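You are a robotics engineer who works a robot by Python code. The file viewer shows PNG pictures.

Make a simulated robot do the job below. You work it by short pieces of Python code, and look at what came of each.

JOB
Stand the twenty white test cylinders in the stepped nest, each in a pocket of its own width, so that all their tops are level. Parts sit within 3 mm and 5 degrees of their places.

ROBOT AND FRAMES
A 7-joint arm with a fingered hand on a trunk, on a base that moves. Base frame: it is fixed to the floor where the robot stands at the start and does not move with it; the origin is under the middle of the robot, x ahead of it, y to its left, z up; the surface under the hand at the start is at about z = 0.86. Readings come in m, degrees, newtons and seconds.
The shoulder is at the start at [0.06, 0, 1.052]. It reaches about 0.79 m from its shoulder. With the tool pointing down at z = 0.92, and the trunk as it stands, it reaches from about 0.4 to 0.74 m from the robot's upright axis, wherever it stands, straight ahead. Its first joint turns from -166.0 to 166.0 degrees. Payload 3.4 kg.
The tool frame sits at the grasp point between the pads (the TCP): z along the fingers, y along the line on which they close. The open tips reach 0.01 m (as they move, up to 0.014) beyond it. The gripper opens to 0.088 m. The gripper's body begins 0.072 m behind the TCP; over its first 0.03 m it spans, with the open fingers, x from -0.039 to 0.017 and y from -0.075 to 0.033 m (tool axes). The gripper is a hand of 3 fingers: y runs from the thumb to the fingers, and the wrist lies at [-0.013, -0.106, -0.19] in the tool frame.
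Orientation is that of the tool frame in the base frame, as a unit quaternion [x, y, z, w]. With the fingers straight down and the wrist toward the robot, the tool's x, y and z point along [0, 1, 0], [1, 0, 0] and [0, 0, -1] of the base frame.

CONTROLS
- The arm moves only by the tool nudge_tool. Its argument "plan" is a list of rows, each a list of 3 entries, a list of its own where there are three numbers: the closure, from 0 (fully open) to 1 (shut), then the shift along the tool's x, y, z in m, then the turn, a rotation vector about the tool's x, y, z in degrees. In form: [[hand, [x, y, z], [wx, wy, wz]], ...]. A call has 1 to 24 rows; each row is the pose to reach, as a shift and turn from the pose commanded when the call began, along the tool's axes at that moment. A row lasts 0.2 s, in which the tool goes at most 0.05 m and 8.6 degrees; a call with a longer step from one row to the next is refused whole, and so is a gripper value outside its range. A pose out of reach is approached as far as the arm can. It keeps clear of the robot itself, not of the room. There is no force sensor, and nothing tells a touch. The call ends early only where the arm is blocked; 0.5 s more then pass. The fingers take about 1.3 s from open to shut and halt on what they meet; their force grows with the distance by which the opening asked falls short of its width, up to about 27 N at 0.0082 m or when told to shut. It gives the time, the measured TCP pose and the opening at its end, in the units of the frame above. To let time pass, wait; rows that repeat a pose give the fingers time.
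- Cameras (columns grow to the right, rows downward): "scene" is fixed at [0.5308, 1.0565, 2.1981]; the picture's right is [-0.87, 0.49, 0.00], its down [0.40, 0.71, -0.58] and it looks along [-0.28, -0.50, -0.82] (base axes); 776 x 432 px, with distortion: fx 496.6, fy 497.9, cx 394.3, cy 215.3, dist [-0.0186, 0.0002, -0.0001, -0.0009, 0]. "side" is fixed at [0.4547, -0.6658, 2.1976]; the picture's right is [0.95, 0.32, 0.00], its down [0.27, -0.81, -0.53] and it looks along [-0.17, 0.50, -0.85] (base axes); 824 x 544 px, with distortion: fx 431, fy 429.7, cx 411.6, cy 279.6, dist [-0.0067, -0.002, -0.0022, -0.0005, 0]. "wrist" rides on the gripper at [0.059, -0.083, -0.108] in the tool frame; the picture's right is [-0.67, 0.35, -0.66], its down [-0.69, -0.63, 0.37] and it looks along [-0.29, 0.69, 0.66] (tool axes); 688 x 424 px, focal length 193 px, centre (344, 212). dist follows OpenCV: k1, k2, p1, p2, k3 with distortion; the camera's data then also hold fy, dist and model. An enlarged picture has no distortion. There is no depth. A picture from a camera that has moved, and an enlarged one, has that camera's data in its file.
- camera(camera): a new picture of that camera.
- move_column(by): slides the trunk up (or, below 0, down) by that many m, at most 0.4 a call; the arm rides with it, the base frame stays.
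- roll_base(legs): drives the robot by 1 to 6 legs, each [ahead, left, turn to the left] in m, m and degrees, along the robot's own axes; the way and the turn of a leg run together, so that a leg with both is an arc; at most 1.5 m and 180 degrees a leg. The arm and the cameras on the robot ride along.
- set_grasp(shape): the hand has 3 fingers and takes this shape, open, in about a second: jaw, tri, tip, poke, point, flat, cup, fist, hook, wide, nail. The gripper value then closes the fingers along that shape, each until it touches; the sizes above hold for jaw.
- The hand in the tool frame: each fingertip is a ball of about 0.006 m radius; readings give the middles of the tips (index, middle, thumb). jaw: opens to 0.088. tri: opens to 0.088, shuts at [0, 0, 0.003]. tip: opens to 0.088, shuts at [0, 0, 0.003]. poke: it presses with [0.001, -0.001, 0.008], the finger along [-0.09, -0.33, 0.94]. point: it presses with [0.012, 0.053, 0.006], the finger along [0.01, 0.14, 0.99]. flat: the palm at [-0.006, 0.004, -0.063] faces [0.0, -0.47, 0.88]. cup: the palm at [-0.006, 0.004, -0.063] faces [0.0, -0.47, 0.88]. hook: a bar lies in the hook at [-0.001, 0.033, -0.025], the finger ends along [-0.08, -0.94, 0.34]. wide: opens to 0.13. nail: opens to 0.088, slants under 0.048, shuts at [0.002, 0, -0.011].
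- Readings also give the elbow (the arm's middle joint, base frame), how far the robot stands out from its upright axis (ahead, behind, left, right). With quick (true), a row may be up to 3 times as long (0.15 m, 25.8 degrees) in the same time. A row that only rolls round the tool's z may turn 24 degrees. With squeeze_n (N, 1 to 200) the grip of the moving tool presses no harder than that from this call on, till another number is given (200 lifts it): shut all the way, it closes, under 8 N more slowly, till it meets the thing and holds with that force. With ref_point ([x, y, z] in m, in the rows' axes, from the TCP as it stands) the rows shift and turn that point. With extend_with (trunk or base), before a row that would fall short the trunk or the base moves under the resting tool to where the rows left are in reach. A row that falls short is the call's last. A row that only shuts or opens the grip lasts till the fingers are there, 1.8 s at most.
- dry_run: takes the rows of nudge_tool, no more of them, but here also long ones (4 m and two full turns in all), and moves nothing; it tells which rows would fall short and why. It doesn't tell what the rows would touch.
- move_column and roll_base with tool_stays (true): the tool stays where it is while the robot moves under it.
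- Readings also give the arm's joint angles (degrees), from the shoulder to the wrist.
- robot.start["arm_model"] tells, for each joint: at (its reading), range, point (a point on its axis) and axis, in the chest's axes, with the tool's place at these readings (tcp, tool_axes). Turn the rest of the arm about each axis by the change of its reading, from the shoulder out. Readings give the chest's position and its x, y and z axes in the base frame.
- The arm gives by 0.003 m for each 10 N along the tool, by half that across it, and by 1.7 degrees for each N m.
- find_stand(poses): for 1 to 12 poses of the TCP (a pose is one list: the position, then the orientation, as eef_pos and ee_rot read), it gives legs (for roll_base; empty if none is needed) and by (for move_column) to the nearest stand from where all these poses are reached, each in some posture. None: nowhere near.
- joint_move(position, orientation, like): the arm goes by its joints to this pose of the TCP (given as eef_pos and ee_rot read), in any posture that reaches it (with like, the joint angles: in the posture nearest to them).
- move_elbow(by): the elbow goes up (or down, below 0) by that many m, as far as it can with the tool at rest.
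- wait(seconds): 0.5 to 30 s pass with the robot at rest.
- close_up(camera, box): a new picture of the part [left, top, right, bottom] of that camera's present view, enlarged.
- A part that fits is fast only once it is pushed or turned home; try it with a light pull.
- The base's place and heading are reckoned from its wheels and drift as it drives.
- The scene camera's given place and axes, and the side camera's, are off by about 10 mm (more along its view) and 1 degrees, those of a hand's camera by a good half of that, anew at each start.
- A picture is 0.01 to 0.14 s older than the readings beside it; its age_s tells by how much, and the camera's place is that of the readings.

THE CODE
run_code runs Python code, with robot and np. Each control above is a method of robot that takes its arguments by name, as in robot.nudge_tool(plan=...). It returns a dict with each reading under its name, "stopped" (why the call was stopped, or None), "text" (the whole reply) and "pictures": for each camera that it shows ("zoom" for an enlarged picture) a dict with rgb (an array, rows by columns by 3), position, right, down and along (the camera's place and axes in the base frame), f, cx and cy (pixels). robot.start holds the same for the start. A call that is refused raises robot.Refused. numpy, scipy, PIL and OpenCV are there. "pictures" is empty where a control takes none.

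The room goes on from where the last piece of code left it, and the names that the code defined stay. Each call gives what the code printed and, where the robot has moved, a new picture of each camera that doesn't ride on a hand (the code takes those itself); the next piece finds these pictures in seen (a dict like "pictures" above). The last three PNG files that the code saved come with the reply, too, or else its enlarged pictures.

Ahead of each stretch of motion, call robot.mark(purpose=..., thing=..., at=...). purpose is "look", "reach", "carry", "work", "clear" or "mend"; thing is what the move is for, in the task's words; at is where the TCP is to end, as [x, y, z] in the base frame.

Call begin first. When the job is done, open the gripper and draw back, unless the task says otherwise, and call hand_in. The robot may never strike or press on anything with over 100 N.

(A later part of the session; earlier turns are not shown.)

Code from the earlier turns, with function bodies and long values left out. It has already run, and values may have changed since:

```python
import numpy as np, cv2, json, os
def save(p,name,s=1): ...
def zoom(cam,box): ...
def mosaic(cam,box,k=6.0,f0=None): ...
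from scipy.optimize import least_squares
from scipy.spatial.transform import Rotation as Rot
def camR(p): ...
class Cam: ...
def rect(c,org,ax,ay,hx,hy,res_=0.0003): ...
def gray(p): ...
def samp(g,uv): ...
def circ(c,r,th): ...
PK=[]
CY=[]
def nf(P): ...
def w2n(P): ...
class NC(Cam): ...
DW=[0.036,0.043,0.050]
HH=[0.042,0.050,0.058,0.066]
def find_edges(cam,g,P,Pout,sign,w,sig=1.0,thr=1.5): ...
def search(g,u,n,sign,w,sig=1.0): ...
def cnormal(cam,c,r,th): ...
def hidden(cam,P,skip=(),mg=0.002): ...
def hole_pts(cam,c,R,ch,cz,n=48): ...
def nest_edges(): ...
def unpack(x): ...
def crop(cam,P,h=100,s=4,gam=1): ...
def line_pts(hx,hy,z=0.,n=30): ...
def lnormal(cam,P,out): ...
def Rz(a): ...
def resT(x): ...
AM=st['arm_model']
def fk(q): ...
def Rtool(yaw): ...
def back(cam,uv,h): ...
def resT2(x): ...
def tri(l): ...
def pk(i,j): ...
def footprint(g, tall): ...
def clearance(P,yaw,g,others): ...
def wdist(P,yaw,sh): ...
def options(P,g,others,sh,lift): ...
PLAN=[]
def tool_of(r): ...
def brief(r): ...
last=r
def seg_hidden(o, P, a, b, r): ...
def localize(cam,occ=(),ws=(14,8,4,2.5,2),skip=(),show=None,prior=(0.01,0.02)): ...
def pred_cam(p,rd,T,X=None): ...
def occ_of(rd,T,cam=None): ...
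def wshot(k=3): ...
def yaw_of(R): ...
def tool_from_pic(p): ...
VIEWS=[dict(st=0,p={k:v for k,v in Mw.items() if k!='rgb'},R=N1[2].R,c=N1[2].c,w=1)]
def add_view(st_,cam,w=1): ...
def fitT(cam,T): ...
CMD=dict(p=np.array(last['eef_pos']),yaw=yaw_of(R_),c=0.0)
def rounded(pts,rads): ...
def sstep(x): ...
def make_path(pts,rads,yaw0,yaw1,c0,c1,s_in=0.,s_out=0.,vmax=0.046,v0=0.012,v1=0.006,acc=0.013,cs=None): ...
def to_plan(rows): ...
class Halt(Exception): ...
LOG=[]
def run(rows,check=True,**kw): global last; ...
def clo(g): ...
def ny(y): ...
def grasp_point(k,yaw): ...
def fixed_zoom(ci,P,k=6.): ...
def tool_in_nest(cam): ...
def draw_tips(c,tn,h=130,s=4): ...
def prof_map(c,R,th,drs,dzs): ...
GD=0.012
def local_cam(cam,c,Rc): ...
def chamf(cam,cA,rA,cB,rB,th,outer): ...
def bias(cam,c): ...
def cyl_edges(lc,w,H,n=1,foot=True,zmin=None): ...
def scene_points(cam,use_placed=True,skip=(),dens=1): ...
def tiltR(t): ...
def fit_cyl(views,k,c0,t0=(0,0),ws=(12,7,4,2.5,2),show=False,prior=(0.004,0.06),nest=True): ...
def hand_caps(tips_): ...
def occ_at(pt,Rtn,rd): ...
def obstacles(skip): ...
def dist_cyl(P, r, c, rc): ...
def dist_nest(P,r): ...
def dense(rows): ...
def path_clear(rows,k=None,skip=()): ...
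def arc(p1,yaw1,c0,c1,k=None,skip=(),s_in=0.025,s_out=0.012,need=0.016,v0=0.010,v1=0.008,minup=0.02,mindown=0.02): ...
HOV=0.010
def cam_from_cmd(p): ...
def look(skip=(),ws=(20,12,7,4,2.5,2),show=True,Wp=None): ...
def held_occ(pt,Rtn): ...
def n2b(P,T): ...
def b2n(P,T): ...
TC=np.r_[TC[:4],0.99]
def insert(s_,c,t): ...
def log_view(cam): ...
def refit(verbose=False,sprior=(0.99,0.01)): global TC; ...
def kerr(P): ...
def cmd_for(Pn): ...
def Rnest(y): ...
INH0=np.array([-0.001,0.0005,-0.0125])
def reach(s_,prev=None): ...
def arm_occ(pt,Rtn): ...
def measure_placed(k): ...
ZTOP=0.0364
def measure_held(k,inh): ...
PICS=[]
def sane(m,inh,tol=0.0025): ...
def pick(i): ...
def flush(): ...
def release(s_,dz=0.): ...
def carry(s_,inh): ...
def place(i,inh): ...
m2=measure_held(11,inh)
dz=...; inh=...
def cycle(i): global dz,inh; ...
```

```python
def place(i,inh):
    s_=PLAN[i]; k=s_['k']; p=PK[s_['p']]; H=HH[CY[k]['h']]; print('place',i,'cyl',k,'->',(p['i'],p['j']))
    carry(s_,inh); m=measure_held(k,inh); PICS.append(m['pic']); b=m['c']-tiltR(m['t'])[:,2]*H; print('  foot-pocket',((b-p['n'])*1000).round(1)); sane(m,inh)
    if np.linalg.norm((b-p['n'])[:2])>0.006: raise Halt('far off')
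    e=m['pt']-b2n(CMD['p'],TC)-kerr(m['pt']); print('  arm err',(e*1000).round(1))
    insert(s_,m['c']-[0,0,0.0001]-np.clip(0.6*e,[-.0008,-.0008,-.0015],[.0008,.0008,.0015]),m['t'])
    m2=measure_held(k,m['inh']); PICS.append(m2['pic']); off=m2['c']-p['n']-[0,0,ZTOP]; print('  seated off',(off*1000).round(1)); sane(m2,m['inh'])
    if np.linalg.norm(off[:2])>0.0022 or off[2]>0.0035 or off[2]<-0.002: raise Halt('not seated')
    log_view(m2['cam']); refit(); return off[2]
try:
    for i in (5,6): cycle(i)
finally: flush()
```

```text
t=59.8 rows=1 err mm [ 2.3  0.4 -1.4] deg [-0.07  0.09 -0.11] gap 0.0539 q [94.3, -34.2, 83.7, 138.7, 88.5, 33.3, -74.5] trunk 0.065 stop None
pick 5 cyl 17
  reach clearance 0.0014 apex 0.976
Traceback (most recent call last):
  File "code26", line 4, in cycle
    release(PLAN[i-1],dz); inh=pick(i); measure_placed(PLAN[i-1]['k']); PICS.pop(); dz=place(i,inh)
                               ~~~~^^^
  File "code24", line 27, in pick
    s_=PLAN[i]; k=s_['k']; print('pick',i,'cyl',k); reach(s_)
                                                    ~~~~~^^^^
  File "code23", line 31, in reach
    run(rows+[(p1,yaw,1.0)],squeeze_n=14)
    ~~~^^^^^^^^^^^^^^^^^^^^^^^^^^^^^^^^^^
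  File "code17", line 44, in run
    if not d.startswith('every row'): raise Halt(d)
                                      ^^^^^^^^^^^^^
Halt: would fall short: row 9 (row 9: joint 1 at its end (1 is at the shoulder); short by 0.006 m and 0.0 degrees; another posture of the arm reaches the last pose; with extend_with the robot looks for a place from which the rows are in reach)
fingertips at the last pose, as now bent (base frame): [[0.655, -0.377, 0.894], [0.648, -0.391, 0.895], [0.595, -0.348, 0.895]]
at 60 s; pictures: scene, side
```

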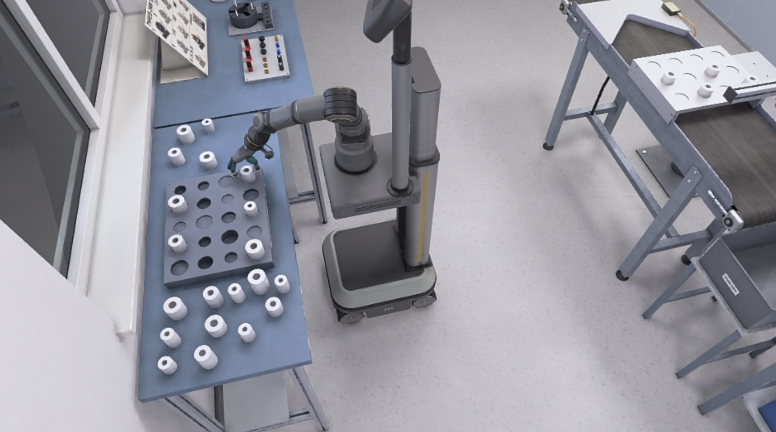

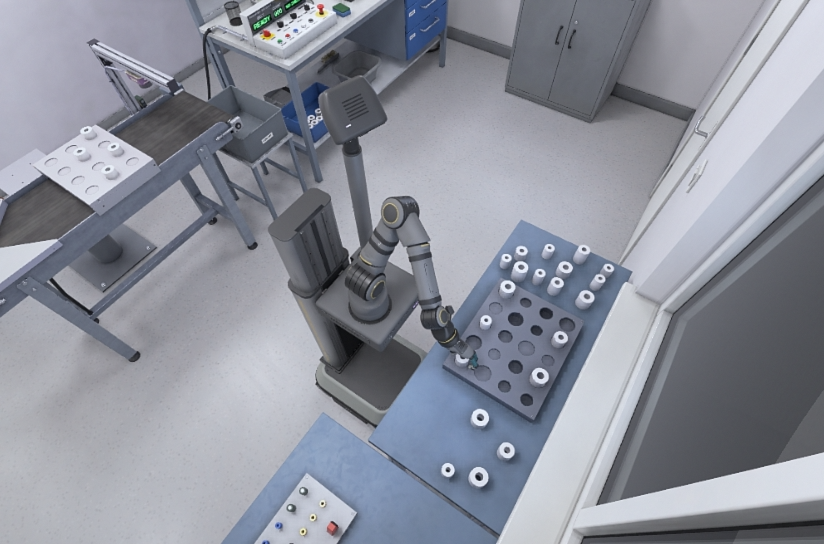

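```python
def chest(rd): return np.array(rd['chest position']),np.array(rd['chest axes']).T
def ik(P,R,seed,rd=None):
    cp,cR=chest(rd or last); lo,hi=np.array(AM['range']).T; seed=np.array(seed,float)
    def f(q):
        p,Rr,_,_=fk(q); return np.r_[(cp+cR@p-P)*1000,Rot.from_matrix(cR@Rr@R.T).as_rotvec()*200,(q-seed)*0.003]
    s=least_squares(f,np.clip(seed,lo+1,hi-1),bounds=(lo,hi)); return s.x,np.abs(s.fun[:6]).max()
def jpath(q0,q1):
    cp,cR=chest(last); o=[]
    for t in np.linspace(0,1,11):
        p,Rr,pts,_=fk(q0+(q1-q0)*t); o.append(np.r_[b2n(cp+cR@p,TC),np.degrees(np.arccos(-(cR@Rr)[2,2])),b2n(cp+cR@pts[3],TC)])
    return np.array(o)
q=np.array(last['joint angles'])
Pa=CMD['p']+[0,0,0.095]; qa,e=ik(Pa,Rtool(CMD['yaw']),q); print(qa,e)
yaw=PLAN[5]['ya']+np.degrees(TC[3]); Pb=n2b([0.10,-0.315,0.12],TC)
for seed in ([15,45,0,60,0,35,0],[0,50,-30,60,40,40,-20],[35,45,30,60,-40,35,30],[-10,55,-60,60,70,45,-45]):
    qb,e=ik(Pb,Rtool(yaw),seed); print(qb.round(0),round(e,2)); print(jpath(qa,qb).round(3)[:,:4].T)
```

```text
[ 86.3681 -46.1325  62.8896 130.9904  71.7646  53.4829 -56.2243] 0.00011449145898012603
[18. 37.  1. 66.  1. 40. -3.] 0.0
code28:11: RuntimeWarning: invalid value encountered in arccos
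  p,Rr,pts,_=fk(q0+(q1-q0)*t); o.append(np.r_[b2n(cp+cR@p,TC),np.degrees(np.arccos(-(cR@Rr)[2,2])),b2n(cp+cR@pts[3],TC)])
[[-0.113 -0.096 -0.082 -0.067 -0.05  -0.028 -0.004  0.023  0.05   0.076  0.1  ]
 [-0.156 -0.142 -0.142 -0.154 -0.176 -0.204 -0.234 -0.262 -0.286 -0.304 -0.315]
 [ 0.121  0.17   0.214  0.247  0.267  0.271  0.26   0.236  0.201  0.161  0.12 ]
 [   nan  4.986  9.429 13.088 15.708 17.045 16.896 15.124 11.678  6.595    nan]]
[ -4.  41. -35.  66.  34.  44. -20.] 0.0
[[-0.113 -0.091 -0.077 -0.063 -0.045 -0.022  0.004  0.03   0.054  0.077  0.1  ]
 [-0.156 -0.14  -0.143 -0.164 -0.196 -0.231 -0.264 -0.29  -0.308 -0.317 -0.315]
 [ 0.121  0.19   0.247  0.285  0.3    0.293  0.267  0.229  0.186  0.148  0.12 ]
 [   nan  9.63  17.866 24.3   28.541 30.266 29.28  25.555 19.235 10.597    nan]]
[ 40.  42.  39.  66. -34.  44.  15.] 0.0
[[-0.113 -0.103 -0.093 -0.079 -0.061 -0.04  -0.014  0.014  0.043  0.073  0.1  ]
 [-0.156 -0.143 -0.14  -0.148 -0.164 -0.186 -0.212 -0.24  -0.268 -0.293 -0.315]
 [ 0.121  0.149  0.177  0.2    0.218  0.227  0.226  0.215  0.193  0.161  0.12 ]
 [   nan  2.051  3.3    4.055  4.561  4.916  5.058  4.82   4.005  2.438    nan]]
[-17.  53. -65.  66.  64.  53. -31.] 0.0
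[[-0.113 -0.089 -0.075 -0.061 -0.041 -0.017  0.008  0.03   0.051  0.073  0.1  ]
 [-0.156 -0.14  -0.152 -0.186 -0.231 -0.274 -0.309 -0.332 -0.344 -0.34  -0.315]
 [ 0.121  0.205  0.271  0.307  0.311  0.286  0.243  0.194  0.153  0.127  0.12 ]
 [   nan 14.134 26.076 35.208 40.933 42.81  40.697 34.808 25.638 13.821    nan]]
at 60 s; pictures: none, as the robot has not moved
```

```python
def rise(dz_,c1=None,dxy=(0,0)):
    p0=CMD['p']; p1=p0+[dxy[0],dxy[1],dz_]; c1=CMD['c'] if c1 is None else c1
    robot.mark(purpose='clear',thing='white test cylinder',at=p1.tolist())
    if np.hypot(*dxy)>0: rows=make_path([p0,p0+[0,0,dz_],p1],[(dz_-0.035,0.07)],CMD['yaw'],CMD['yaw'],CMD['c'],c1,s_in=0.03,v0=0.012,v1=0.015)
    else: rows=make_path([p0,p1],[],CMD['yaw'],CMD['yaw'],CMD['c'],c1,s_in=0.03,v0=0.012,v1=0.015)
    return run(rows)
def jmove(P,yaw,like):
    global last
    last=robot.joint_move(position=[float(v) for v in P],orientation=[float(v) for v in Rot.from_matrix(Rtool(yaw)).as_quat()],like=[float(v) for v in like])
    CMD.update(p=np.array(P),yaw=yaw); p,R=tool_of(last); print(' jmove',last['clock'],((p-P)*1000).round(1),np.degrees(Rot.from_matrix(R@Rtool(yaw).T).as_rotvec()).round(2),last['joint angles'],last['trunk travel left (down, up)'],last['stopped'])
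    if last['stopped']: raise Halt(last['text'])
def reach_down(s_):
    k=s_['k']; yaw=s_['ya']+np.degrees(TC[3]); p1=cmd_for(CY[k]['n']-Rtool(s_['ya'])@INH0); c1=clo(DW[CY[k]['w']]+0.017)
    robot.mark(purpose='reach',thing='white test cylinder',at=p1.tolist())
    rows=make_path([CMD['p'],p1+[0,0,0.075],p1],[(0.08,0.035)],CMD['yaw'],yaw,CMD['c'],c1,s_out=0.04,v0=0.015,v1=0.004); print('  clearance',path_clear(rows).min())
    run(rows+[(p1,yaw,1.0)],squeeze_n=14)
def after_grasp(i):
    k=PLAN[i]['k']; m=measure_held(k,INH0); PICS.append(m['pic']); print('  moved',((m['c']-CY[k]['n'])*1000).round(1)); sane(m,INH0,0.0035); log_view(m['cam']); refit(); return m['inh']
rise(0.09,clo(0.060))
robot.mark(purpose='reach',thing='white test cylinder',at=cmd_for(CY[17]['n']-[0,0,GD]).tolist())
qb,e=ik(Pb,Rtool(yaw),[30,42,20,62,-20,40,10]); jmove(Pb,yaw,qb)
cam,pt,Rtn,occ,im=look(); print('hand vs commanded',((pt-b2n(CMD['p'],TC))*1000).round(1)); save(im,'a.png',0.6)
o=measure_placed(15)
```

```text
t=61.2 rows=4 err mm [-0.2 -0.4 -0.7] deg [-0.07  0.09 -0.18] gap 0.0606 q [85.1, -43.0, 63.7, 131.3, 70.0, 49.9, -55.6] trunk 0.065 stop None
 jmove 65.0 [ 0.7 -0.1  1. ] [-0.2  -0.11  0.1 ] [30.7, 38.2, 22.3, 66.4, -18.5, 40.9, 7.5] [-0.525, 0.065] None
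  loc {'n': 408, 'med': 0.24, 'inl': 0.89, 'd': array([-2.5, -0.8, -0.2, -0.8, -7.4,  2. ]), 'sd': array([0.13, 0.07, 0.05])}
hand vs commanded [-1.5 -0.7  0.4]
  placed 15 off mm [ 1.  -0.8  0.3] tilt [-0.  0.] {'n': [0, 143], 'med': 0.09, 'inl': 1.0}
at 65 s; pictures: scene, side, a.png
```

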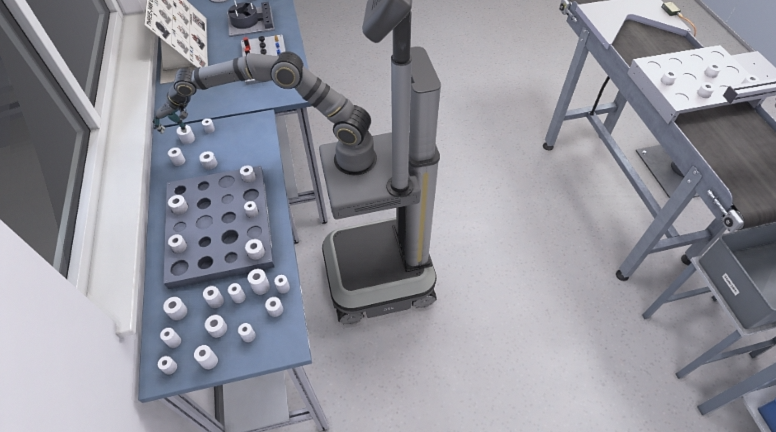

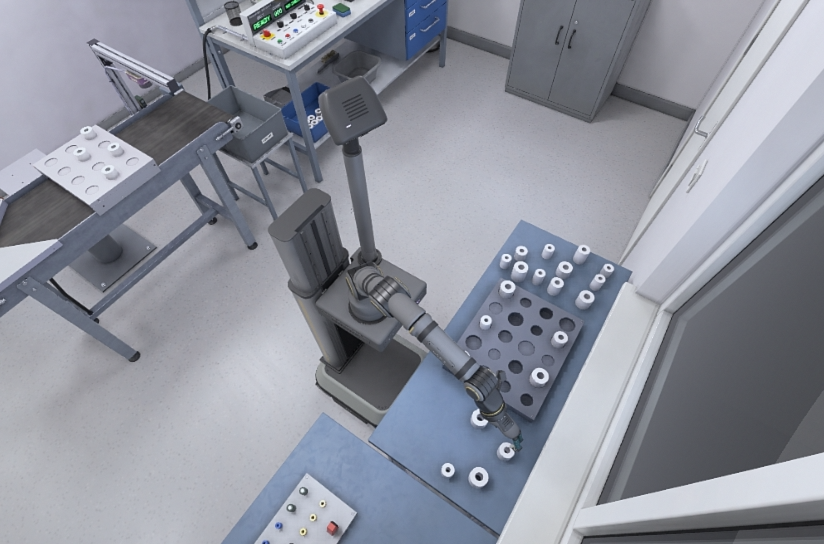

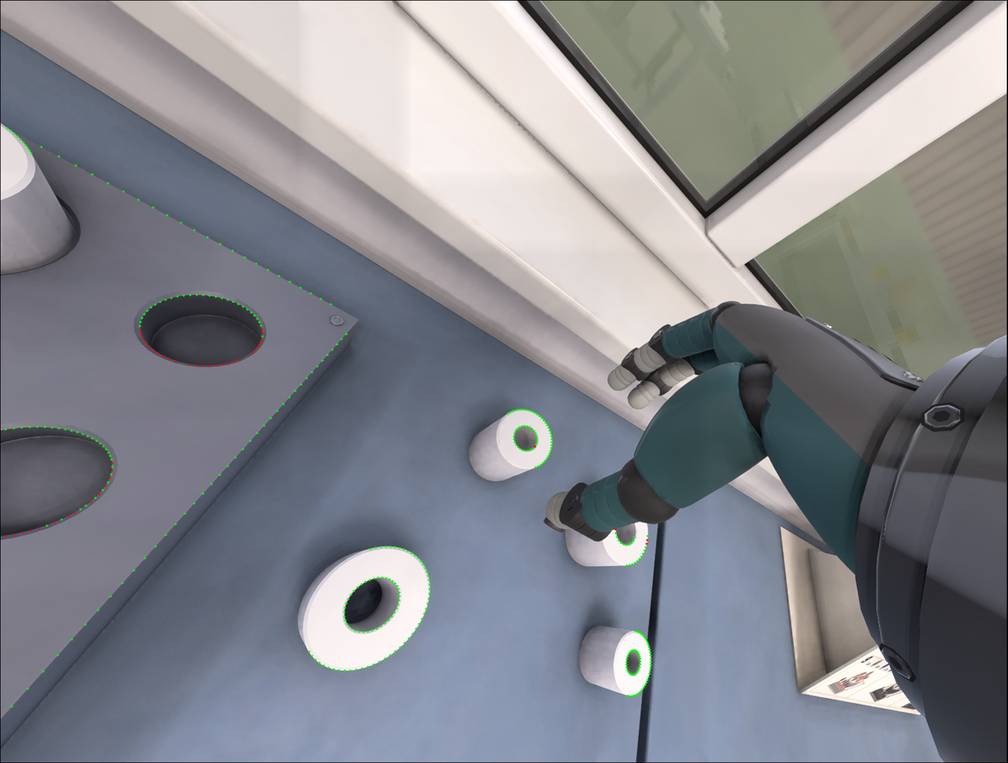

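```python
JOFF=np.mean([p-c for c,y,p,R in LOG],0); print(JOFF); CMD['p']=CMD['p']-JOFF
try:
    reach_down(PLAN[5]); inh=after_grasp(5); PICS.pop(); dz=place(5,inh); cycle(6)
finally: flush()
```

```text
[ 0.001   0.0005 -0.0006]
  clearance 0.007717248902374227
  t=68.0 rows=6 err mm [ 0.   0.6 -0.4] deg [0.  0.  0.1] gap 0.0359 q [26.0, 54.1, 17.3, 60.8, -21.4, 30.3, 9.6] trunk 0.065 stop None
  loc {'n': 178, 'med': 0.41, 'inl': 0.72, 'd': array([-0.3,  0.3, -0.5,  1.7,  1.5,  1.6]), 'sd': array([0.1 , 0.04, 0.04])}
  cyl 17 [ 0.1308 -0.322   0.0143] tilt [0.02 0.  ] {'n': [130, 70, 168], 'med': 0.18, 'inl': 0.83} in tool [ -1.2  -1.1 -13. ]
  moved [-1.7  0.5  0.3]
  TC [ 0.581  -0.0254  0.8959 -0.2664  0.9875] rms mm [0.57 0.51 0.99]
place 5 cyl 17 -> (2, 2)
  carry clearance 0.0084 apex 0.962
  t=71.6 rows=12 err mm [ 0.6  0.4 -1. ] deg [ 0.16 -0.    0.1 ] gap 0.0348 q [3.4, 15.1, 23.5, 114.2, -26.8, 16.3, 25.7] trunk 0.065 stop None
  loc {'n': 1080, 'med': 0.46, 'inl': 0.73, 'd': array([-0.6, -0.4, -0.3,  1.3,  0.7,  1.6]), 'sd': array([0.02, 0.02, 0.02])}
  cyl 17 [-0.0383 -0.0012  0.0586] tilt [2.28 0.69] {'n': [132, 130, 160], 'med': 0.23, 'inl': 0.83} in tool [ -2.4  -0.7 -12.6]
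  foot-pocket [-0.4  0.8  8.6]
Traceback (most recent call last):
  File "code30", line 4, in <module>
    reach_down(PLAN[5]); inh=after_grasp(5); PICS.pop(); dz=place(5,inh); cycle(6)
                                                            ~~~~~^^^^^^^
  File "code27", line 4, in place
    carry(s_,inh); m=measure_held(k,inh); PICS.append(m['pic']); b=m['c']-tiltR(m['t'])[:,2]*H; print('  foot-pocket',((b-p['n'])*1000).round(1)); sane(m,inh)
                                                                                                                                                   ~~~~^^^^^^^
  File "code24", line 17, in sane
    if m['info']['inl']<0.6 or sum(m['info']['n'])<100 or np.abs(m['inh']-inh).max()>tol or np.degrees(np.abs(m['t']).max())>2.0: raise Halt('doubtful measurement')
                                                                                                                                  ^^^^^^^^^^^^^^^^^^^^^^^^^^^^^^^^^^
Halt: doubtful measurement
at 72 s; pictures: scene, side, pics.png
```

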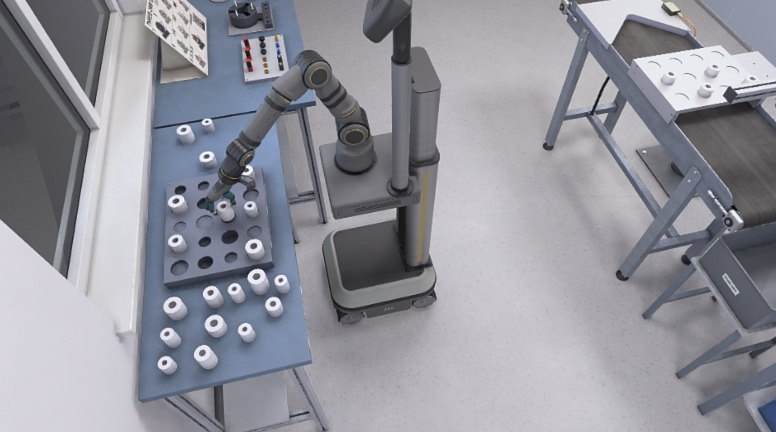

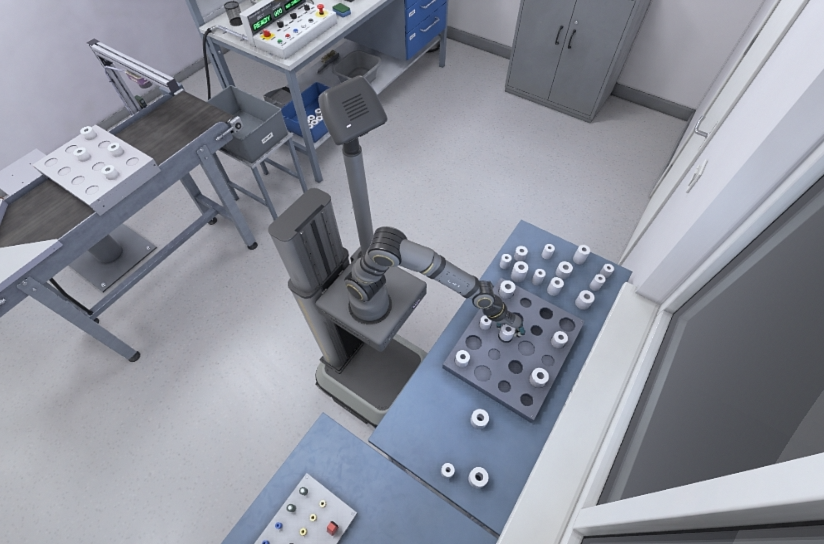

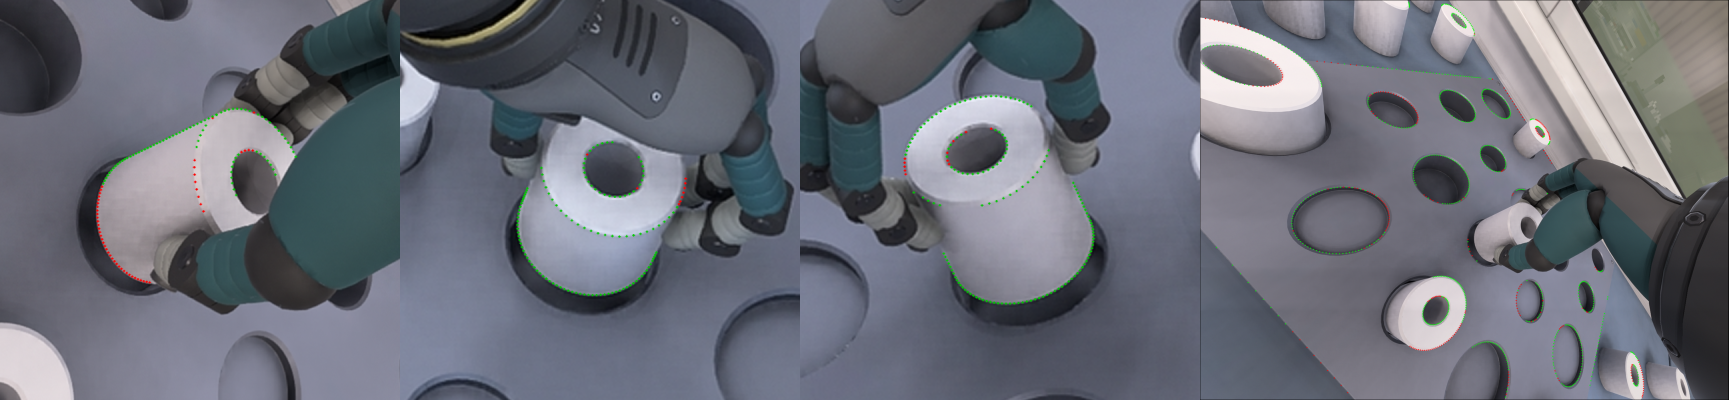

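```python
def sane(m,inh,tol=0.0025):
    if m['info']['inl']<0.6 or sum(m['info']['n'])<100 or np.abs(m['inh']-inh).max()>tol or np.degrees(np.linalg.norm(m['t']))>3.2: raise Halt('doubtful measurement')
for c in CY:
    if c['state']=='placed': c['n'][2]=0.0365
def measure_placed(k):
    P=PK[[i for i,p in enumerate(PK) if p['full']==k][0]]['n']+[0,0,0.0365]
    pt=b2n(CMD['p'],TC); Rtn=Rz(TC[3]).T@Rtool(CMD['yaw']); occ=occ_at(pt,Rtn,last)+arm_occ(pt,Rtn)
    zs=[fixed_zoom(0,P),fixed_zoom(1,P)]; c,t,info,ims=fit_cyl([(z,occ) for z in zs],k,P,show=True,ws=(7,4,2.5,2),prior=(0.003,0.02))
    print('  placed',k,'off mm',((c-P)*1000).round(1),'tilt',np.degrees(t).round(1),info)
    if min(info['n'])>40 and info['inl']>0.8 and np.linalg.norm(c-P)<0.003: CY[k].update(n=np.r_[c[:2],0.0365],meas=True)
    return c-P,t,info,ims
def seat(i,inh):
    s_=PLAN[i]; k=s_['k']; p=PK[s_['p']]; H=HH[CY[k]['h']]
    m=measure_held(k,inh); PICS.append(m['pic']); b=m['c']-tiltR(m['t'])[:,2]*H; print('  foot-pocket',((b-p['n'])*1000).round(1)); sane(m,inh)
    if np.linalg.norm((b-p['n'])[:2])>0.006: raise Halt('far off')
    e=m['pt']-b2n(CMD['p'],TC)-kerr(m['pt']); print('  arm err',(e*1000).round(1))
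    insert(s_,m['c']-[0,0,0.0001]-np.clip(0.6*e,[-.0008,-.0008,-.0015],[.0008,.0008,.0015]),m['t'])
    m2=measure_held(k,m['inh']); PICS.append(m2['pic']); off=m2['c']-p['n']-[0,0,ZTOP]; print('  seated off',(off*1000).round(1)); sane(m2,m['inh'])
    offm=(off-tiltR(m2['t'])[:,2]*0.036)[:2]
    if min(np.linalg.norm(off[:2]),np.linalg.norm(offm))>0.0022 or off[2]>0.0035 or off[2]<-0.002: raise Halt('not seated')
    log_view(m2['cam']); refit(); return off[2]
def place(i,inh):
    s_=PLAN[i]; p=PK[s_['p']]; print('place',i,'cyl',s_['k'],'->',(p['i'],p['j'])); carry(s_,inh); return seat(i,inh)
def cycle(i):
    global inh,dz
    release(PLAN[i-1],dz); inh=pick(i)
    for k,c in enumerate(CY):
        if c['state']=='placed' and not c['meas']: measure_placed(k)
    PICS.pop(); dz=place(i,inh)
try:
    dz=seat(5,inh); cycle(6)
finally: flush()
```

```text
loc {'n': 1083, 'med': 0.3, 'inl': 0.83, 'd': array([-0.3, -0.6,  0. ,  2. ,  2.4,  1.5]), 'sd': array([0.02, 0.02, 0.01])}
  cyl 17 [-0.0382 -0.0012  0.0586] tilt [2.3  0.72] {'n': [131, 130, 160], 'med': 0.22, 'inl': 0.87} in tool [ -2.3  -0.7 -12.5]
  foot-pocket [-0.3  0.8  8.6]
  arm err [-0.4 -0.2 -0.9]
  t=72.8 rows=4 err mm [ 1.3  0.9 -0.5] deg [ 0.16 -0.    0.1 ] gap 0.0345 q [-1.1, 17.6, 18.6, 115.1, -31.5, 12.8, 30.6] trunk 0.065 stop None
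  loc {'n': 950, 'med': 0.3, 'inl': 0.84, 'd': array([0.8, 0. , 1. , 1.9, 2.4, 1.4]), 'sd': array([0.01, 0.02, 0.01])}
  cyl 17 [-0.0373 -0.001   0.0372] tilt [1.49 1.14] {'n': [63, 63, 101], 'med': 0.24, 'inl': 0.81} in tool [ -2.   -0.8 -13. ]
  seated off [ 1.2 -1.   0.8]
  TC [ 0.5809 -0.0255  0.8959 -0.2663  0.9874] rms mm [0.57 0.5  0.97]
  t=74.0 rows=1 err mm [ 1.2  0.9 -0.8] deg [ 0.16 -0.    0.1 ] gap 0.0536 q [-1.2, 17.6, 18.5, 115.1, -31.6, 12.8, 30.7] trunk 0.065 stop None
pick 6 cyl 14
  reach clearance 0.0034 apex 0.963
  t=78.3 rows=12 err mm [ 1.8  0.7 -1.3] deg [0.19 0.14 0.03] gap 0.043 q [40.5, 33.5, 26.8, 100.4, -10.8, 13.9, -10.0] trunk 0.065 stop None
  loc {'n': 281, 'med': 0.23, 'inl': 0.81, 'd': array([ 0.6, -0.7, -0.1,  2.8,  3.6, -0.3]), 'sd': array([0.03, 0.05, 0.1 ])}
  cyl 14 [ 0.0223 -0.2807  0.0061] tilt [-0.06 -0.03] {'n': [131, 73, 155], 'med': 0.16, 'inl': 0.92} in tool [  0.1  -0.6 -12. ]
  moved [-0.9  0.4  0.1]
  TC [ 0.5809 -0.0255  0.8959 -0.2663  0.9873] rms mm [0.55 0.49 0.95]
  placed 15 off mm [ 0.8 -0.6 -0.1] tilt [-0.  -0.1] {'n': [119, 145], 'med': 0.16, 'inl': 0.97}
  placed 17 off mm [ 0.5 -0.8  0.1] tilt [ 0.  -0.1] {'n': [150, 149], 'med': 0.12, 'inl': 0.98}
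place 6 cyl 14 -> (2, 4)
  carry clearance 0.01 apex 0.955
  t=80.3 rows=7 err mm [ 1.6 -2.5 -0.1] deg [-0.32 -0.01 -0.12] gap 0.0414 q [57.0, 20.4, 54.3, 117.2, 1.8, 17.2, -31.0] trunk 0.065 stop None
  loc {'n': 1012, 'med': 0.28, 'inl': 0.86, 'd': array([ 0.8, -0.9,  0.9, -5.1, -0.3, -0.5]), 'sd': array([0.02, 0.02, 0.02])}
  cyl 14 [-0.0369 -0.1588  0.0455] tilt [3.97 2.23] {'n': [124, 111, 162], 'med': 0.13, 'inl': 0.91} in tool [-3.5 -1.  -4.4]
  foot-pocket [ 0.  -1.9  3.6]
Traceback (most recent call last):
  File "code31", line 30, in cycle
    PICS.pop(); dz=place(i,inh)
                   ~~~~~^^^^^^^
  File "code31", line 24, in place
    s_=PLAN[i]; p=PK[s_['p']]; print('place',i,'cyl',s_['k'],'->',(p['i'],p['j'])); carry(s_,inh); return seat(i,inh)
                                                                                                          ~~~~^^^^^^^
  File "code31", line 15, in seat
    m=measure_held(k,inh); PICS.append(m['pic']); b=m['c']-tiltR(m['t'])[:,2]*H; print('  foot-pocket',((b-p['n'])*1000).round(1)); sane(m,inh)
                                                                                                                                    ~~~~^^^^^^^
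  File "code31", line 3, in sane
    if m['info']['inl']<0.6 or sum(m['info']['n'])<100 or np.abs(m['inh']-inh).max()>tol or np.degrees(np.linalg.norm(m['t']))>3.2: raise Halt('doubtful measurement')
                                                                                                                                    ^^^^^^^^^^^^^^^^^^^^^^^^^^^^^^^^^^
Halt: doubtful measurement
at 80 s; pictures: scene, side, pics.png
```

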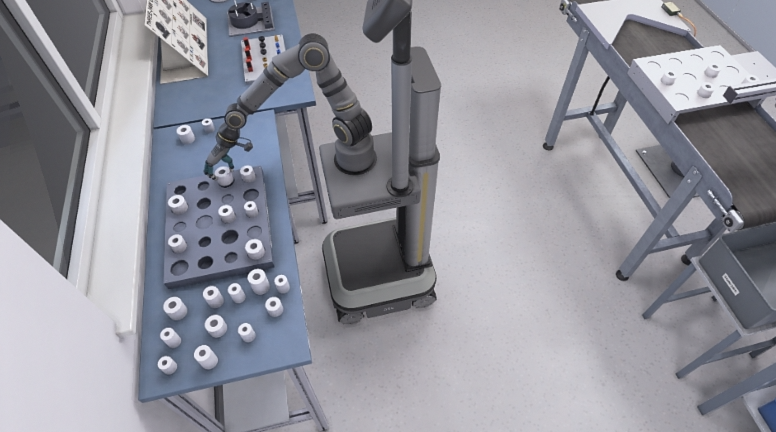

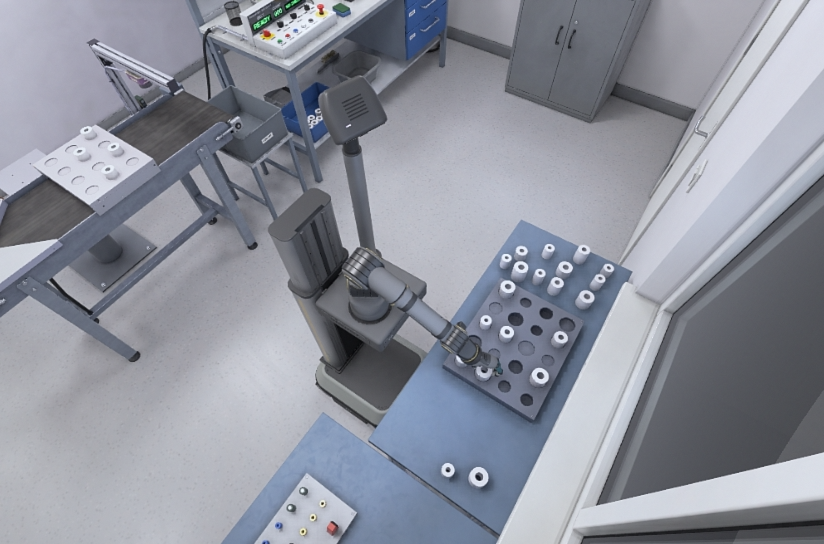

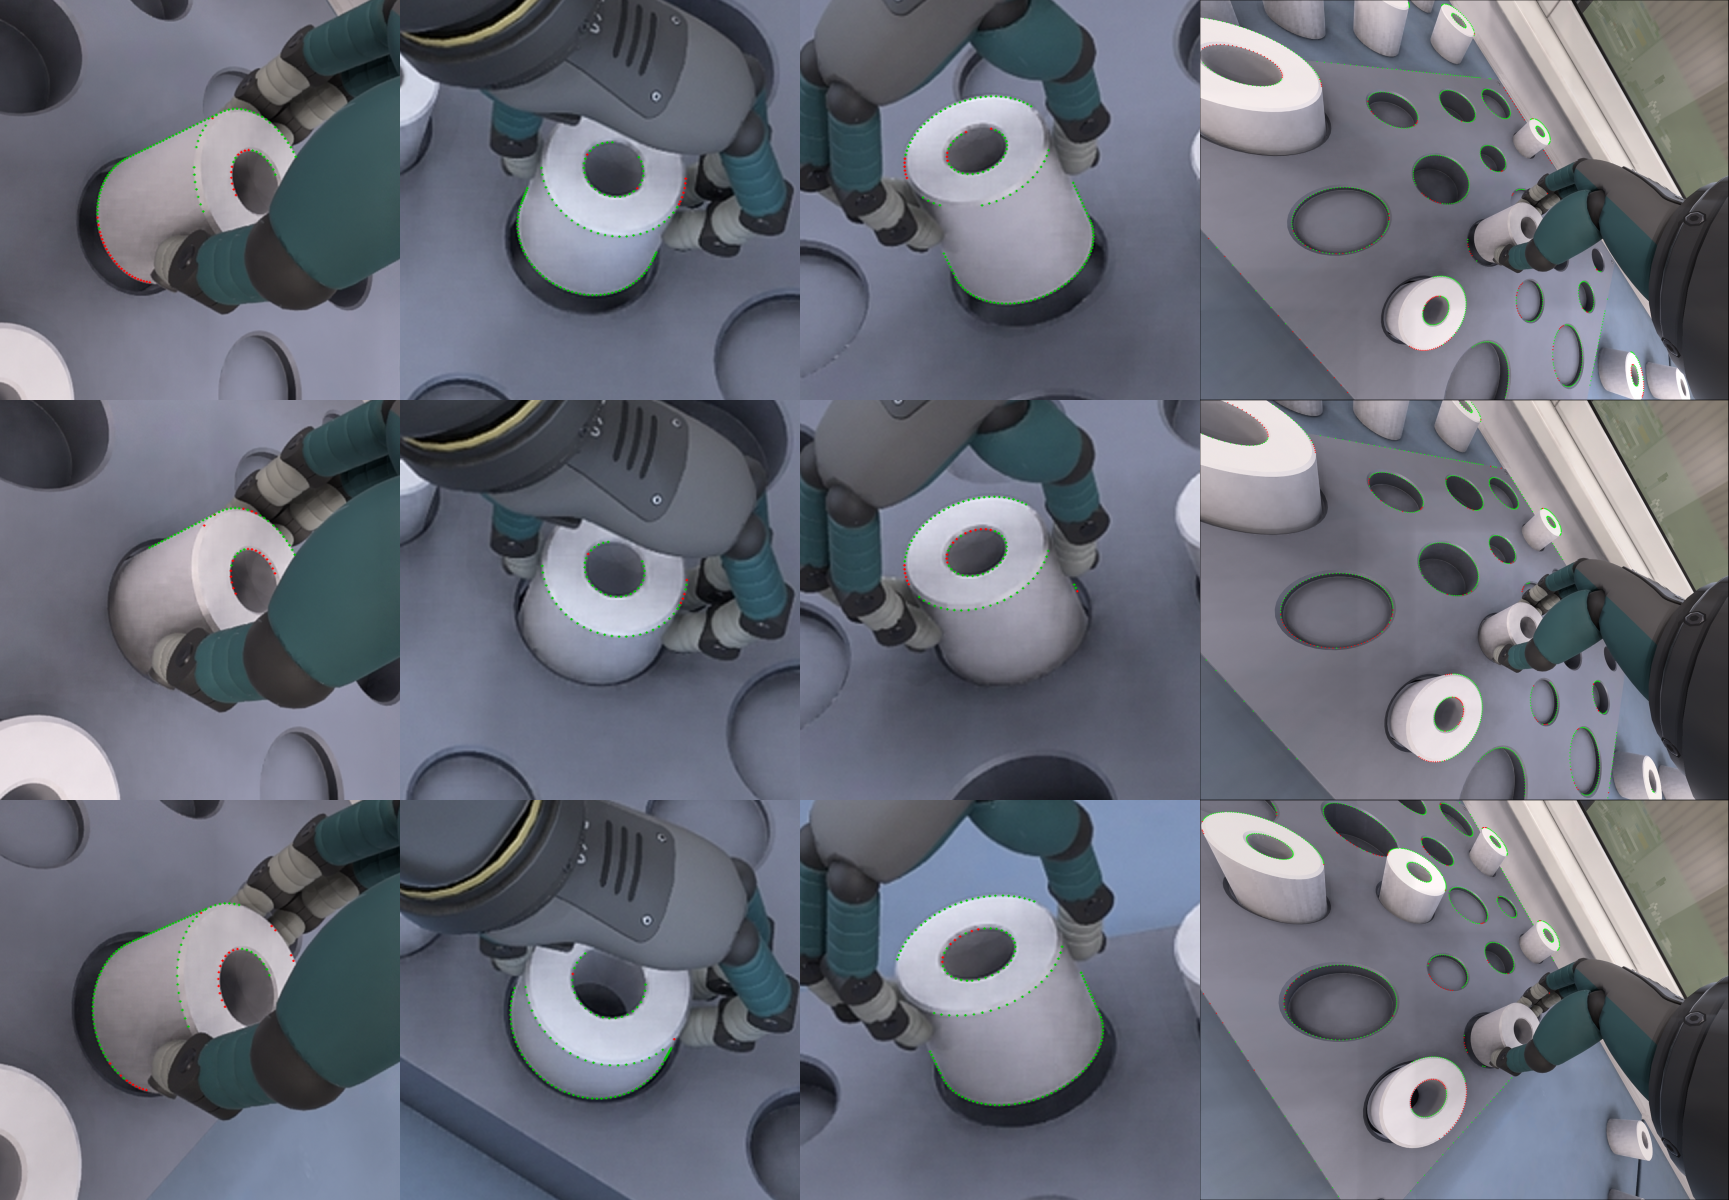

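```python
print(last['fingertips'])
def insert(s_,c,t):
    k=s_['k']; p=PK[s_['p']]; H=HH[CY[k]['h']]; ax=tiltR(t)[:,2]; b=c-ax*H; dep=H-0.036; low=DW[CY[k]['w']]/2*np.linalg.norm(t)
    lat0=p['n'][:2]-b[:2]; lat1=p['n'][:2]-(b+ax*dep*0.5)[:2]; zend=-dep+0.0002+0.8*max(0,low-0.0003)
    zs_=[max(min(b[2]-0.003,0.006),min(b[2]-0.0005,low+0.001)),0.0]; z=0.0
    while z-zend>0.013: z-=0.010; zs_.append(z)
    if z-zend>0.007: zs_.append(zend+0.003)
    zs_.append(zend); rows=[]
    for z in zs_:
        a=np.clip(-z/dep,0,1); d=np.r_[lat0*(1-a)+lat1*a,z-b[2]]
        rows.append((CMD['p']+TC[4]*Rz(TC[3])@d,CMD['yaw'],1.0))
    return run(rows)
def measure_held(k,inh,t0=(0,0)):
    cam,pt,Rtn,occ,im=look(skip=(k,)); zs=[fixed_zoom(0,pt),fixed_zoom(1,pt)]; c0=pt+Rtn@inh; vs=[(cam,occ)]+[(z,occ+arm_occ(pt,Rtn)) for z in zs]
    c,t,info,ims=fit_cyl(vs,k,c0,t0,show=True,prior=(0.001,0.04))
    if np.linalg.norm(c-c0)>0.002: c,t,info,ims=fit_cyl(vs,k,c,t,show=True,prior=(0.001,0.04))
    inh2=Rtn.T@(c-pt); print('  cyl',k,c,'tilt',np.degrees(t).round(2),info,'in tool',(inh2*1000).round(1),'tips',(np.array(last['fingertips'])*1000).round(1).tolist())
    pic=np.hstack([cv2.resize(i,(400,400),interpolation=cv2.INTER_AREA) for i in ims]+[cv2.resize(im,(529,400),interpolation=cv2.INTER_AREA)])
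    return dict(cam=cam,c=c,t=t,inh=inh2,info=info,pic=pic,pt=pt,ims=ims)
m=measure_held(14,np.array([-0.0035,-0.001,-0.0044]),np.radians([4,2.2]))
e=m['pt']-b2n(CMD['p'],TC)-kerr(m['pt']); print('arm err',e*1000)
robot.mark(purpose='carry',thing='white test cylinder',at=(CMD['p']-[0,0,0.008]).tolist())
insert(PLAN[6],m['c']-np.clip(0.6*e,-0.0006,0.0006),m['t'])
m2=measure_held(14,m['inh'],m['t']); p=PK[PLAN[6]['p']]; print('foot',((m2['c']-tiltR(m2['t'])[:,2]*0.042-p['n'])*1000).round(1))
save(np.vstack([np.hstack(m['ims']),np.hstack(m2['ims'])]),'a.png')
```

```text
[[0.0052, 0.0257, 0.0023], [-0.0088, 0.0271, 0.004], [0.0003, -0.0303, 0.0024]]
  loc {'n': 1011, 'med': 0.3, 'inl': 0.86, 'd': array([ 0.8, -0.9,  0.9, -5.1, -0.3, -0.5]), 'sd': array([0.02, 0.02, 0.02])}
  cyl 14 [-0.0369 -0.1588  0.0455] tilt [3.97 2.23] {'n': [124, 111, 163], 'med': 0.14, 'inl': 0.91} in tool [-3.5 -1.  -4.4] tips [[5.2, 25.7, 2.3], [-8.8, 27.1, 4.0], [0.3, -30.3, 2.4]]
arm err [ 0.7484 -1.299   1.0605]
  t=81.4 rows=3 err mm [ 1.5  0.3 -0.5] deg [-0.24 -0.09 -0.12] gap 0.0414 q [55.3, 21.3, 52.8, 117.6, 0.9, 15.7, -30.4] trunk 0.065 stop None
  loc {'n': 941, 'med': 0.31, 'inl': 0.85, 'd': array([ 0.7, -0.3,  0.4, -3.5, -0.1, -1.5]), 'sd': array([0.02, 0.02, 0.02])}
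  cyl 14 [-0.0367 -0.1563  0.0377] tilt [2.44 1.5 ] {'n': [74, 54, 106], 'med': 0.13, 'inl': 0.91} in tool [-3.3 -0.9 -4.6] tips [[5.2, 25.7, 2.3], [-8.8, 27.1, 4.0], [0.7, -29.9, 3.0]]
foot [ 0.7 -0.6 -4.3]
at 81 s; pictures: scene, side, a.png
```

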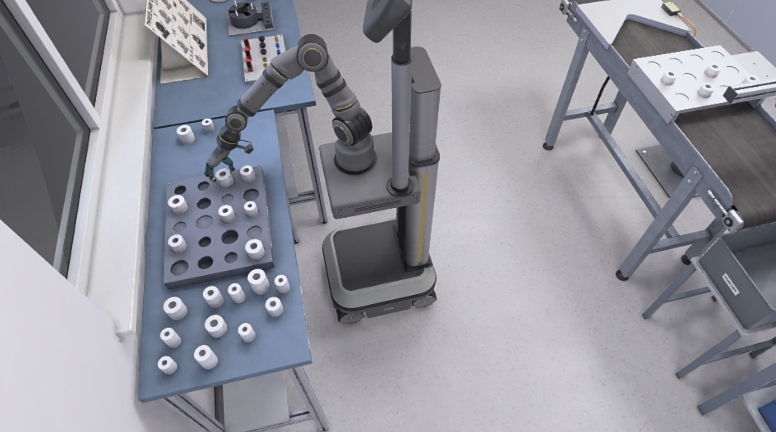

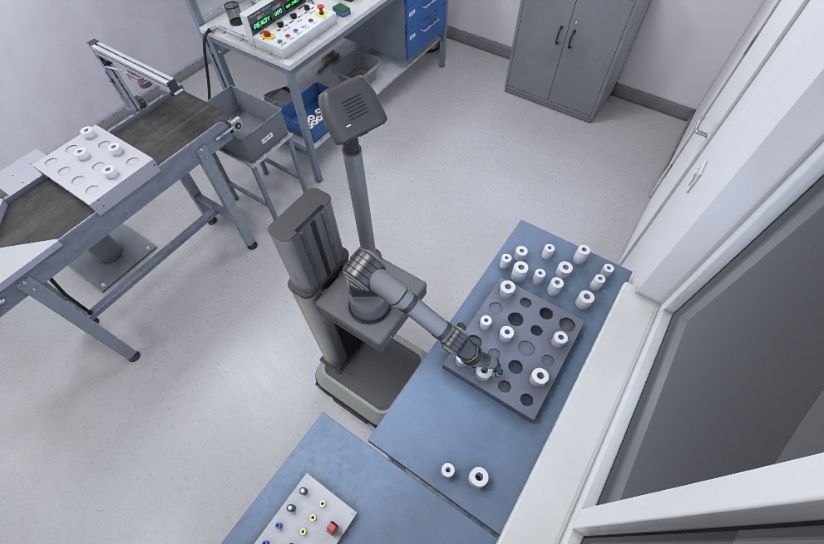

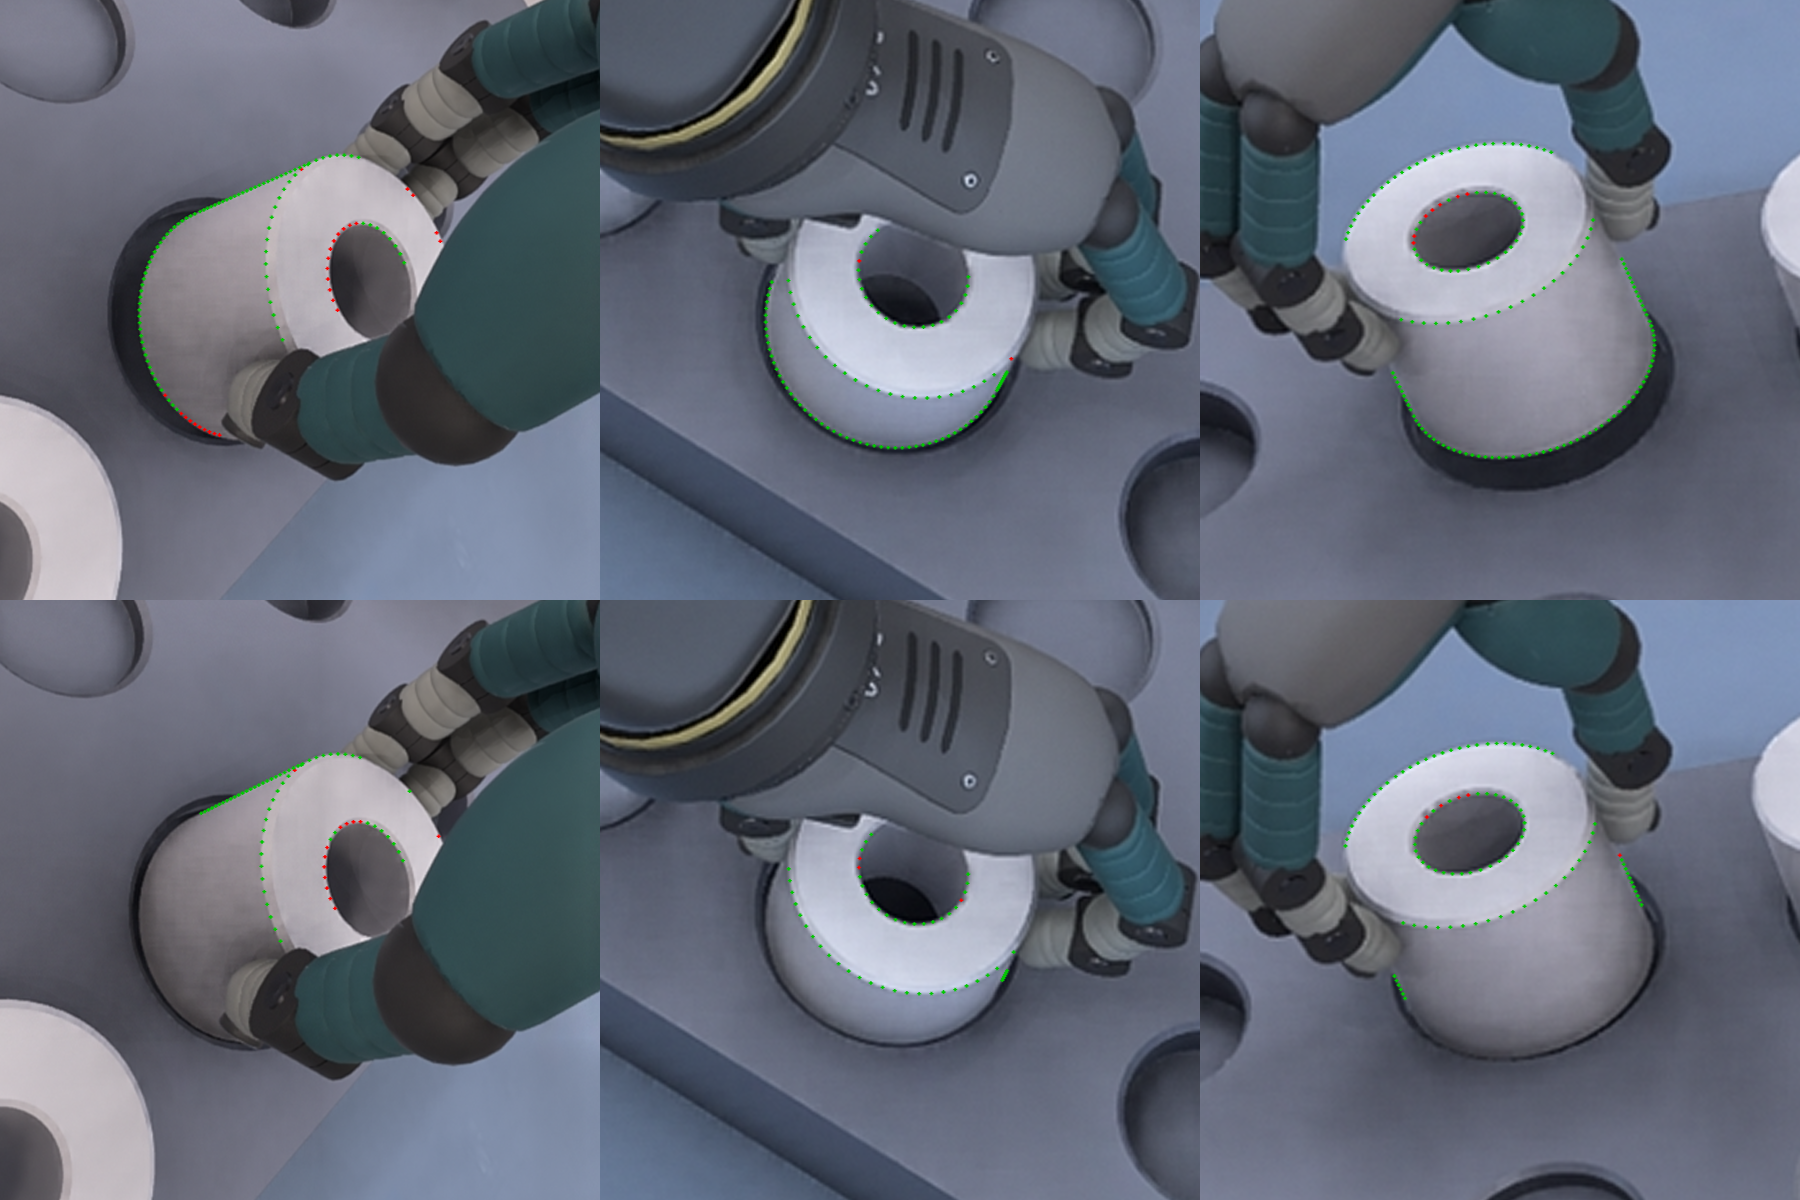

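```python
def inh0(k): return np.array([-0.0023,-0.0002,-0.013 if CY[k]['w']==2 else -0.0145])
HOV=0.012; SQ=17; GD=0.014
def reach(s_):
    k=s_['k']; yaw=s_['ya']+np.degrees(TC[3]); p1=cmd_for(CY[k]['n']-Rtool(s_['ya'])@inh0(k)); c1=clo(DW[CY[k]['w']]+0.017)
    robot.mark(purpose='reach',thing='white test cylinder',at=p1.tolist())
    rows,d=arc(p1,yaw,CMD['c'],c1,s_in=0.03,s_out=0.04,minup=0.042,mindown=0.047,v1=0.003,need=0.018); print('  reach clearance',d.min().round(4),'apex',max(r_[0][2] for r_ in rows).round(3))
    run(rows+[(p1,yaw,1.0)],squeeze_n=SQ)
def reach_down(s_):
    k=s_['k']; yaw=s_['ya']+np.degrees(TC[3]); p1=cmd_for(CY[k]['n']-Rtool(s_['ya'])@inh0(k)); c1=clo(DW[CY[k]['w']]+0.017)
    robot.mark(purpose='reach',thing='white test cylinder',at=p1.tolist())
    rows=make_path([CMD['p'],p1+[0,0,0.075],p1],[(0.08,0.035)],CMD['yaw'],yaw,CMD['c'],c1,s_out=0.04,v0=0.015,v1=0.003); print('  clearance',path_clear(rows).min())
    run(rows+[(p1,yaw,1.0)],squeeze_n=SQ)
def after_grasp(i):
    k=PLAN[i]['k']; m=measure_held(k,inh0(k)); PICS.append(m['pic']); print('  moved',((m['c']-CY[k]['n'])*1000).round(1)); sane(m,inh0(k),0.004); log_view(m['cam']); refit(); return m['inh']
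def pick(i):
    print('pick',i,'cyl',PLAN[i]['k']); reach(PLAN[i]); return after_grasp(i)
def carry(s_,inh):
    k=s_['k']; p=PK[s_['p']]; H=HH[CY[k]['h']]; yaw=s_['yb']+np.degrees(TC[3]); CY[k]['state']='hand'
    p1=cmd_for(p['n']+[0,0,HOV+H]-Rtool(s_['yb'])@inh)
    robot.mark(purpose='carry',thing='white test cylinder',at=cmd_for(p['n']+[0,0,ZTOP]-Rtool(s_['yb'])@inh).tolist())
    rows,d=arc(p1,yaw,1,1,k=k,v0=0.001,v1=0.002,need=0.02); print('  carry clearance',d.min().round(4),'apex',max(r_[0][2] for r_ in rows).round(3))
    return run(rows)
dz=0
try: cycle(7)
finally: flush()
```

```text
t=82.6 rows=1 err mm [ 2.  -0.1 -0.9] deg [-0.32 -0.01 -0.12] gap 0.0613 q [55.0, 21.4, 52.5, 117.5, 0.8, 15.8, -30.3] trunk 0.065 stop None
pick 7 cyl 18
  reach clearance 0.0031 apex 0.97
  t=87.5 rows=13 err mm [ 0.4 -1.7  1. ] deg [0.26 0.   0.03] gap 0.0288 q [50.5, 45.7, 22.8, 78.9, -11.9, 22.5, -9.8] trunk 0.065 stop None
  loc {'n': 90, 'med': 0.13, 'inl': 0.9, 'd': array([ 0.6, -1.8,  0.7,  5.2,  2.1, -1.5]), 'sd': array([1.05, 2.8 , 0.35])}
  cyl 18 [ 0.0185 -0.4593  0.0066] tilt [-0.02 -0.19] {'n': [128, 17, 159], 'med': 0.24, 'inl': 0.93} in tool [ -0.7  -1.9 -14.5] tips [[6.4, 19.2, 3.3], [-8.8, 19.4, 3.6], [0.0, -23.3, 1.6]]
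  moved [-0.6  0.6  0.6]
  TC [ 0.5809 -0.0255  0.8959 -0.2663  0.9868] rms mm [0.55 0.56 0.92]
  placed 14 off mm [ 0.6 -0.7  0. ] tilt [-0.1 -0.1] {'n': [157, 156], 'med': 0.15, 'inl': 0.99}
place 7 cyl 18 -> (2, 3)
  carry clearance 0.0111 apex 0.986
  t=91.2 rows=15 err mm [ 0.1  2.  -0.8] deg [0.   0.   0.05] gap 0.0269 q [20.8, 13.2, 31.2, 119.2, -28.2, 13.7, 25.0] trunk 0.065 stop None
  loc {'n': 1071, 'med': 0.31, 'inl': 0.84, 'd': array([-1.1, -0.5, -0.2,  3.9,  1.5,  5.5]), 'sd': array([0.02, 0.02, 0.02])}
  cyl 18 [-0.0385 -0.0771  0.0517] tilt [0.72 0.57] {'n': [128, 107, 160], 'med': 0.2, 'inl': 0.96} in tool [ -1.5  -1.  -13.2] tips [[4.9, 18.3, 2.4], [-8.8, 19.4, 3.6], [0.0, -23.3, 1.6]]
  foot-pocket [-0.4  0.5  9.7]
  arm err [-1.   0.6 -1. ]
  t=93.3 rows=3 err mm [ 2.6  1.3 -0.8] deg [-0.01 -0.16  0.05] gap 0.0271 q [16.1, 15.1, 26.2, 119.8, -33.0, 11.0, 29.8] trunk 0.065 stop None
  loc {'n': 1029, 'med': 0.31, 'inl': 0.82, 'd': array([-0.4, -0.6, -0.1,  3.4, -0.2,  5.7]), 'sd': array([0.01, 0.02, 0.02])}
  cyl 18 [-0.0383 -0.0768  0.0365] tilt [ 0.05 -0.34] {'n': [83, 56, 100], 'med': 0.23, 'inl': 0.92} in tool [ -1.   -1.4 -13.7] tips [[5.2, 17.0, 3.1], [-8.8, 19.4, 3.6], [1.0, -22.6, 3.0]]
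  seated off [0.2 0.2 0.1]
  TC [ 0.5809 -0.0255  0.8959 -0.2663  0.9867] rms mm [0.53 0.55 0.89]
at 93 s; pictures: scene, side, pics.png
```

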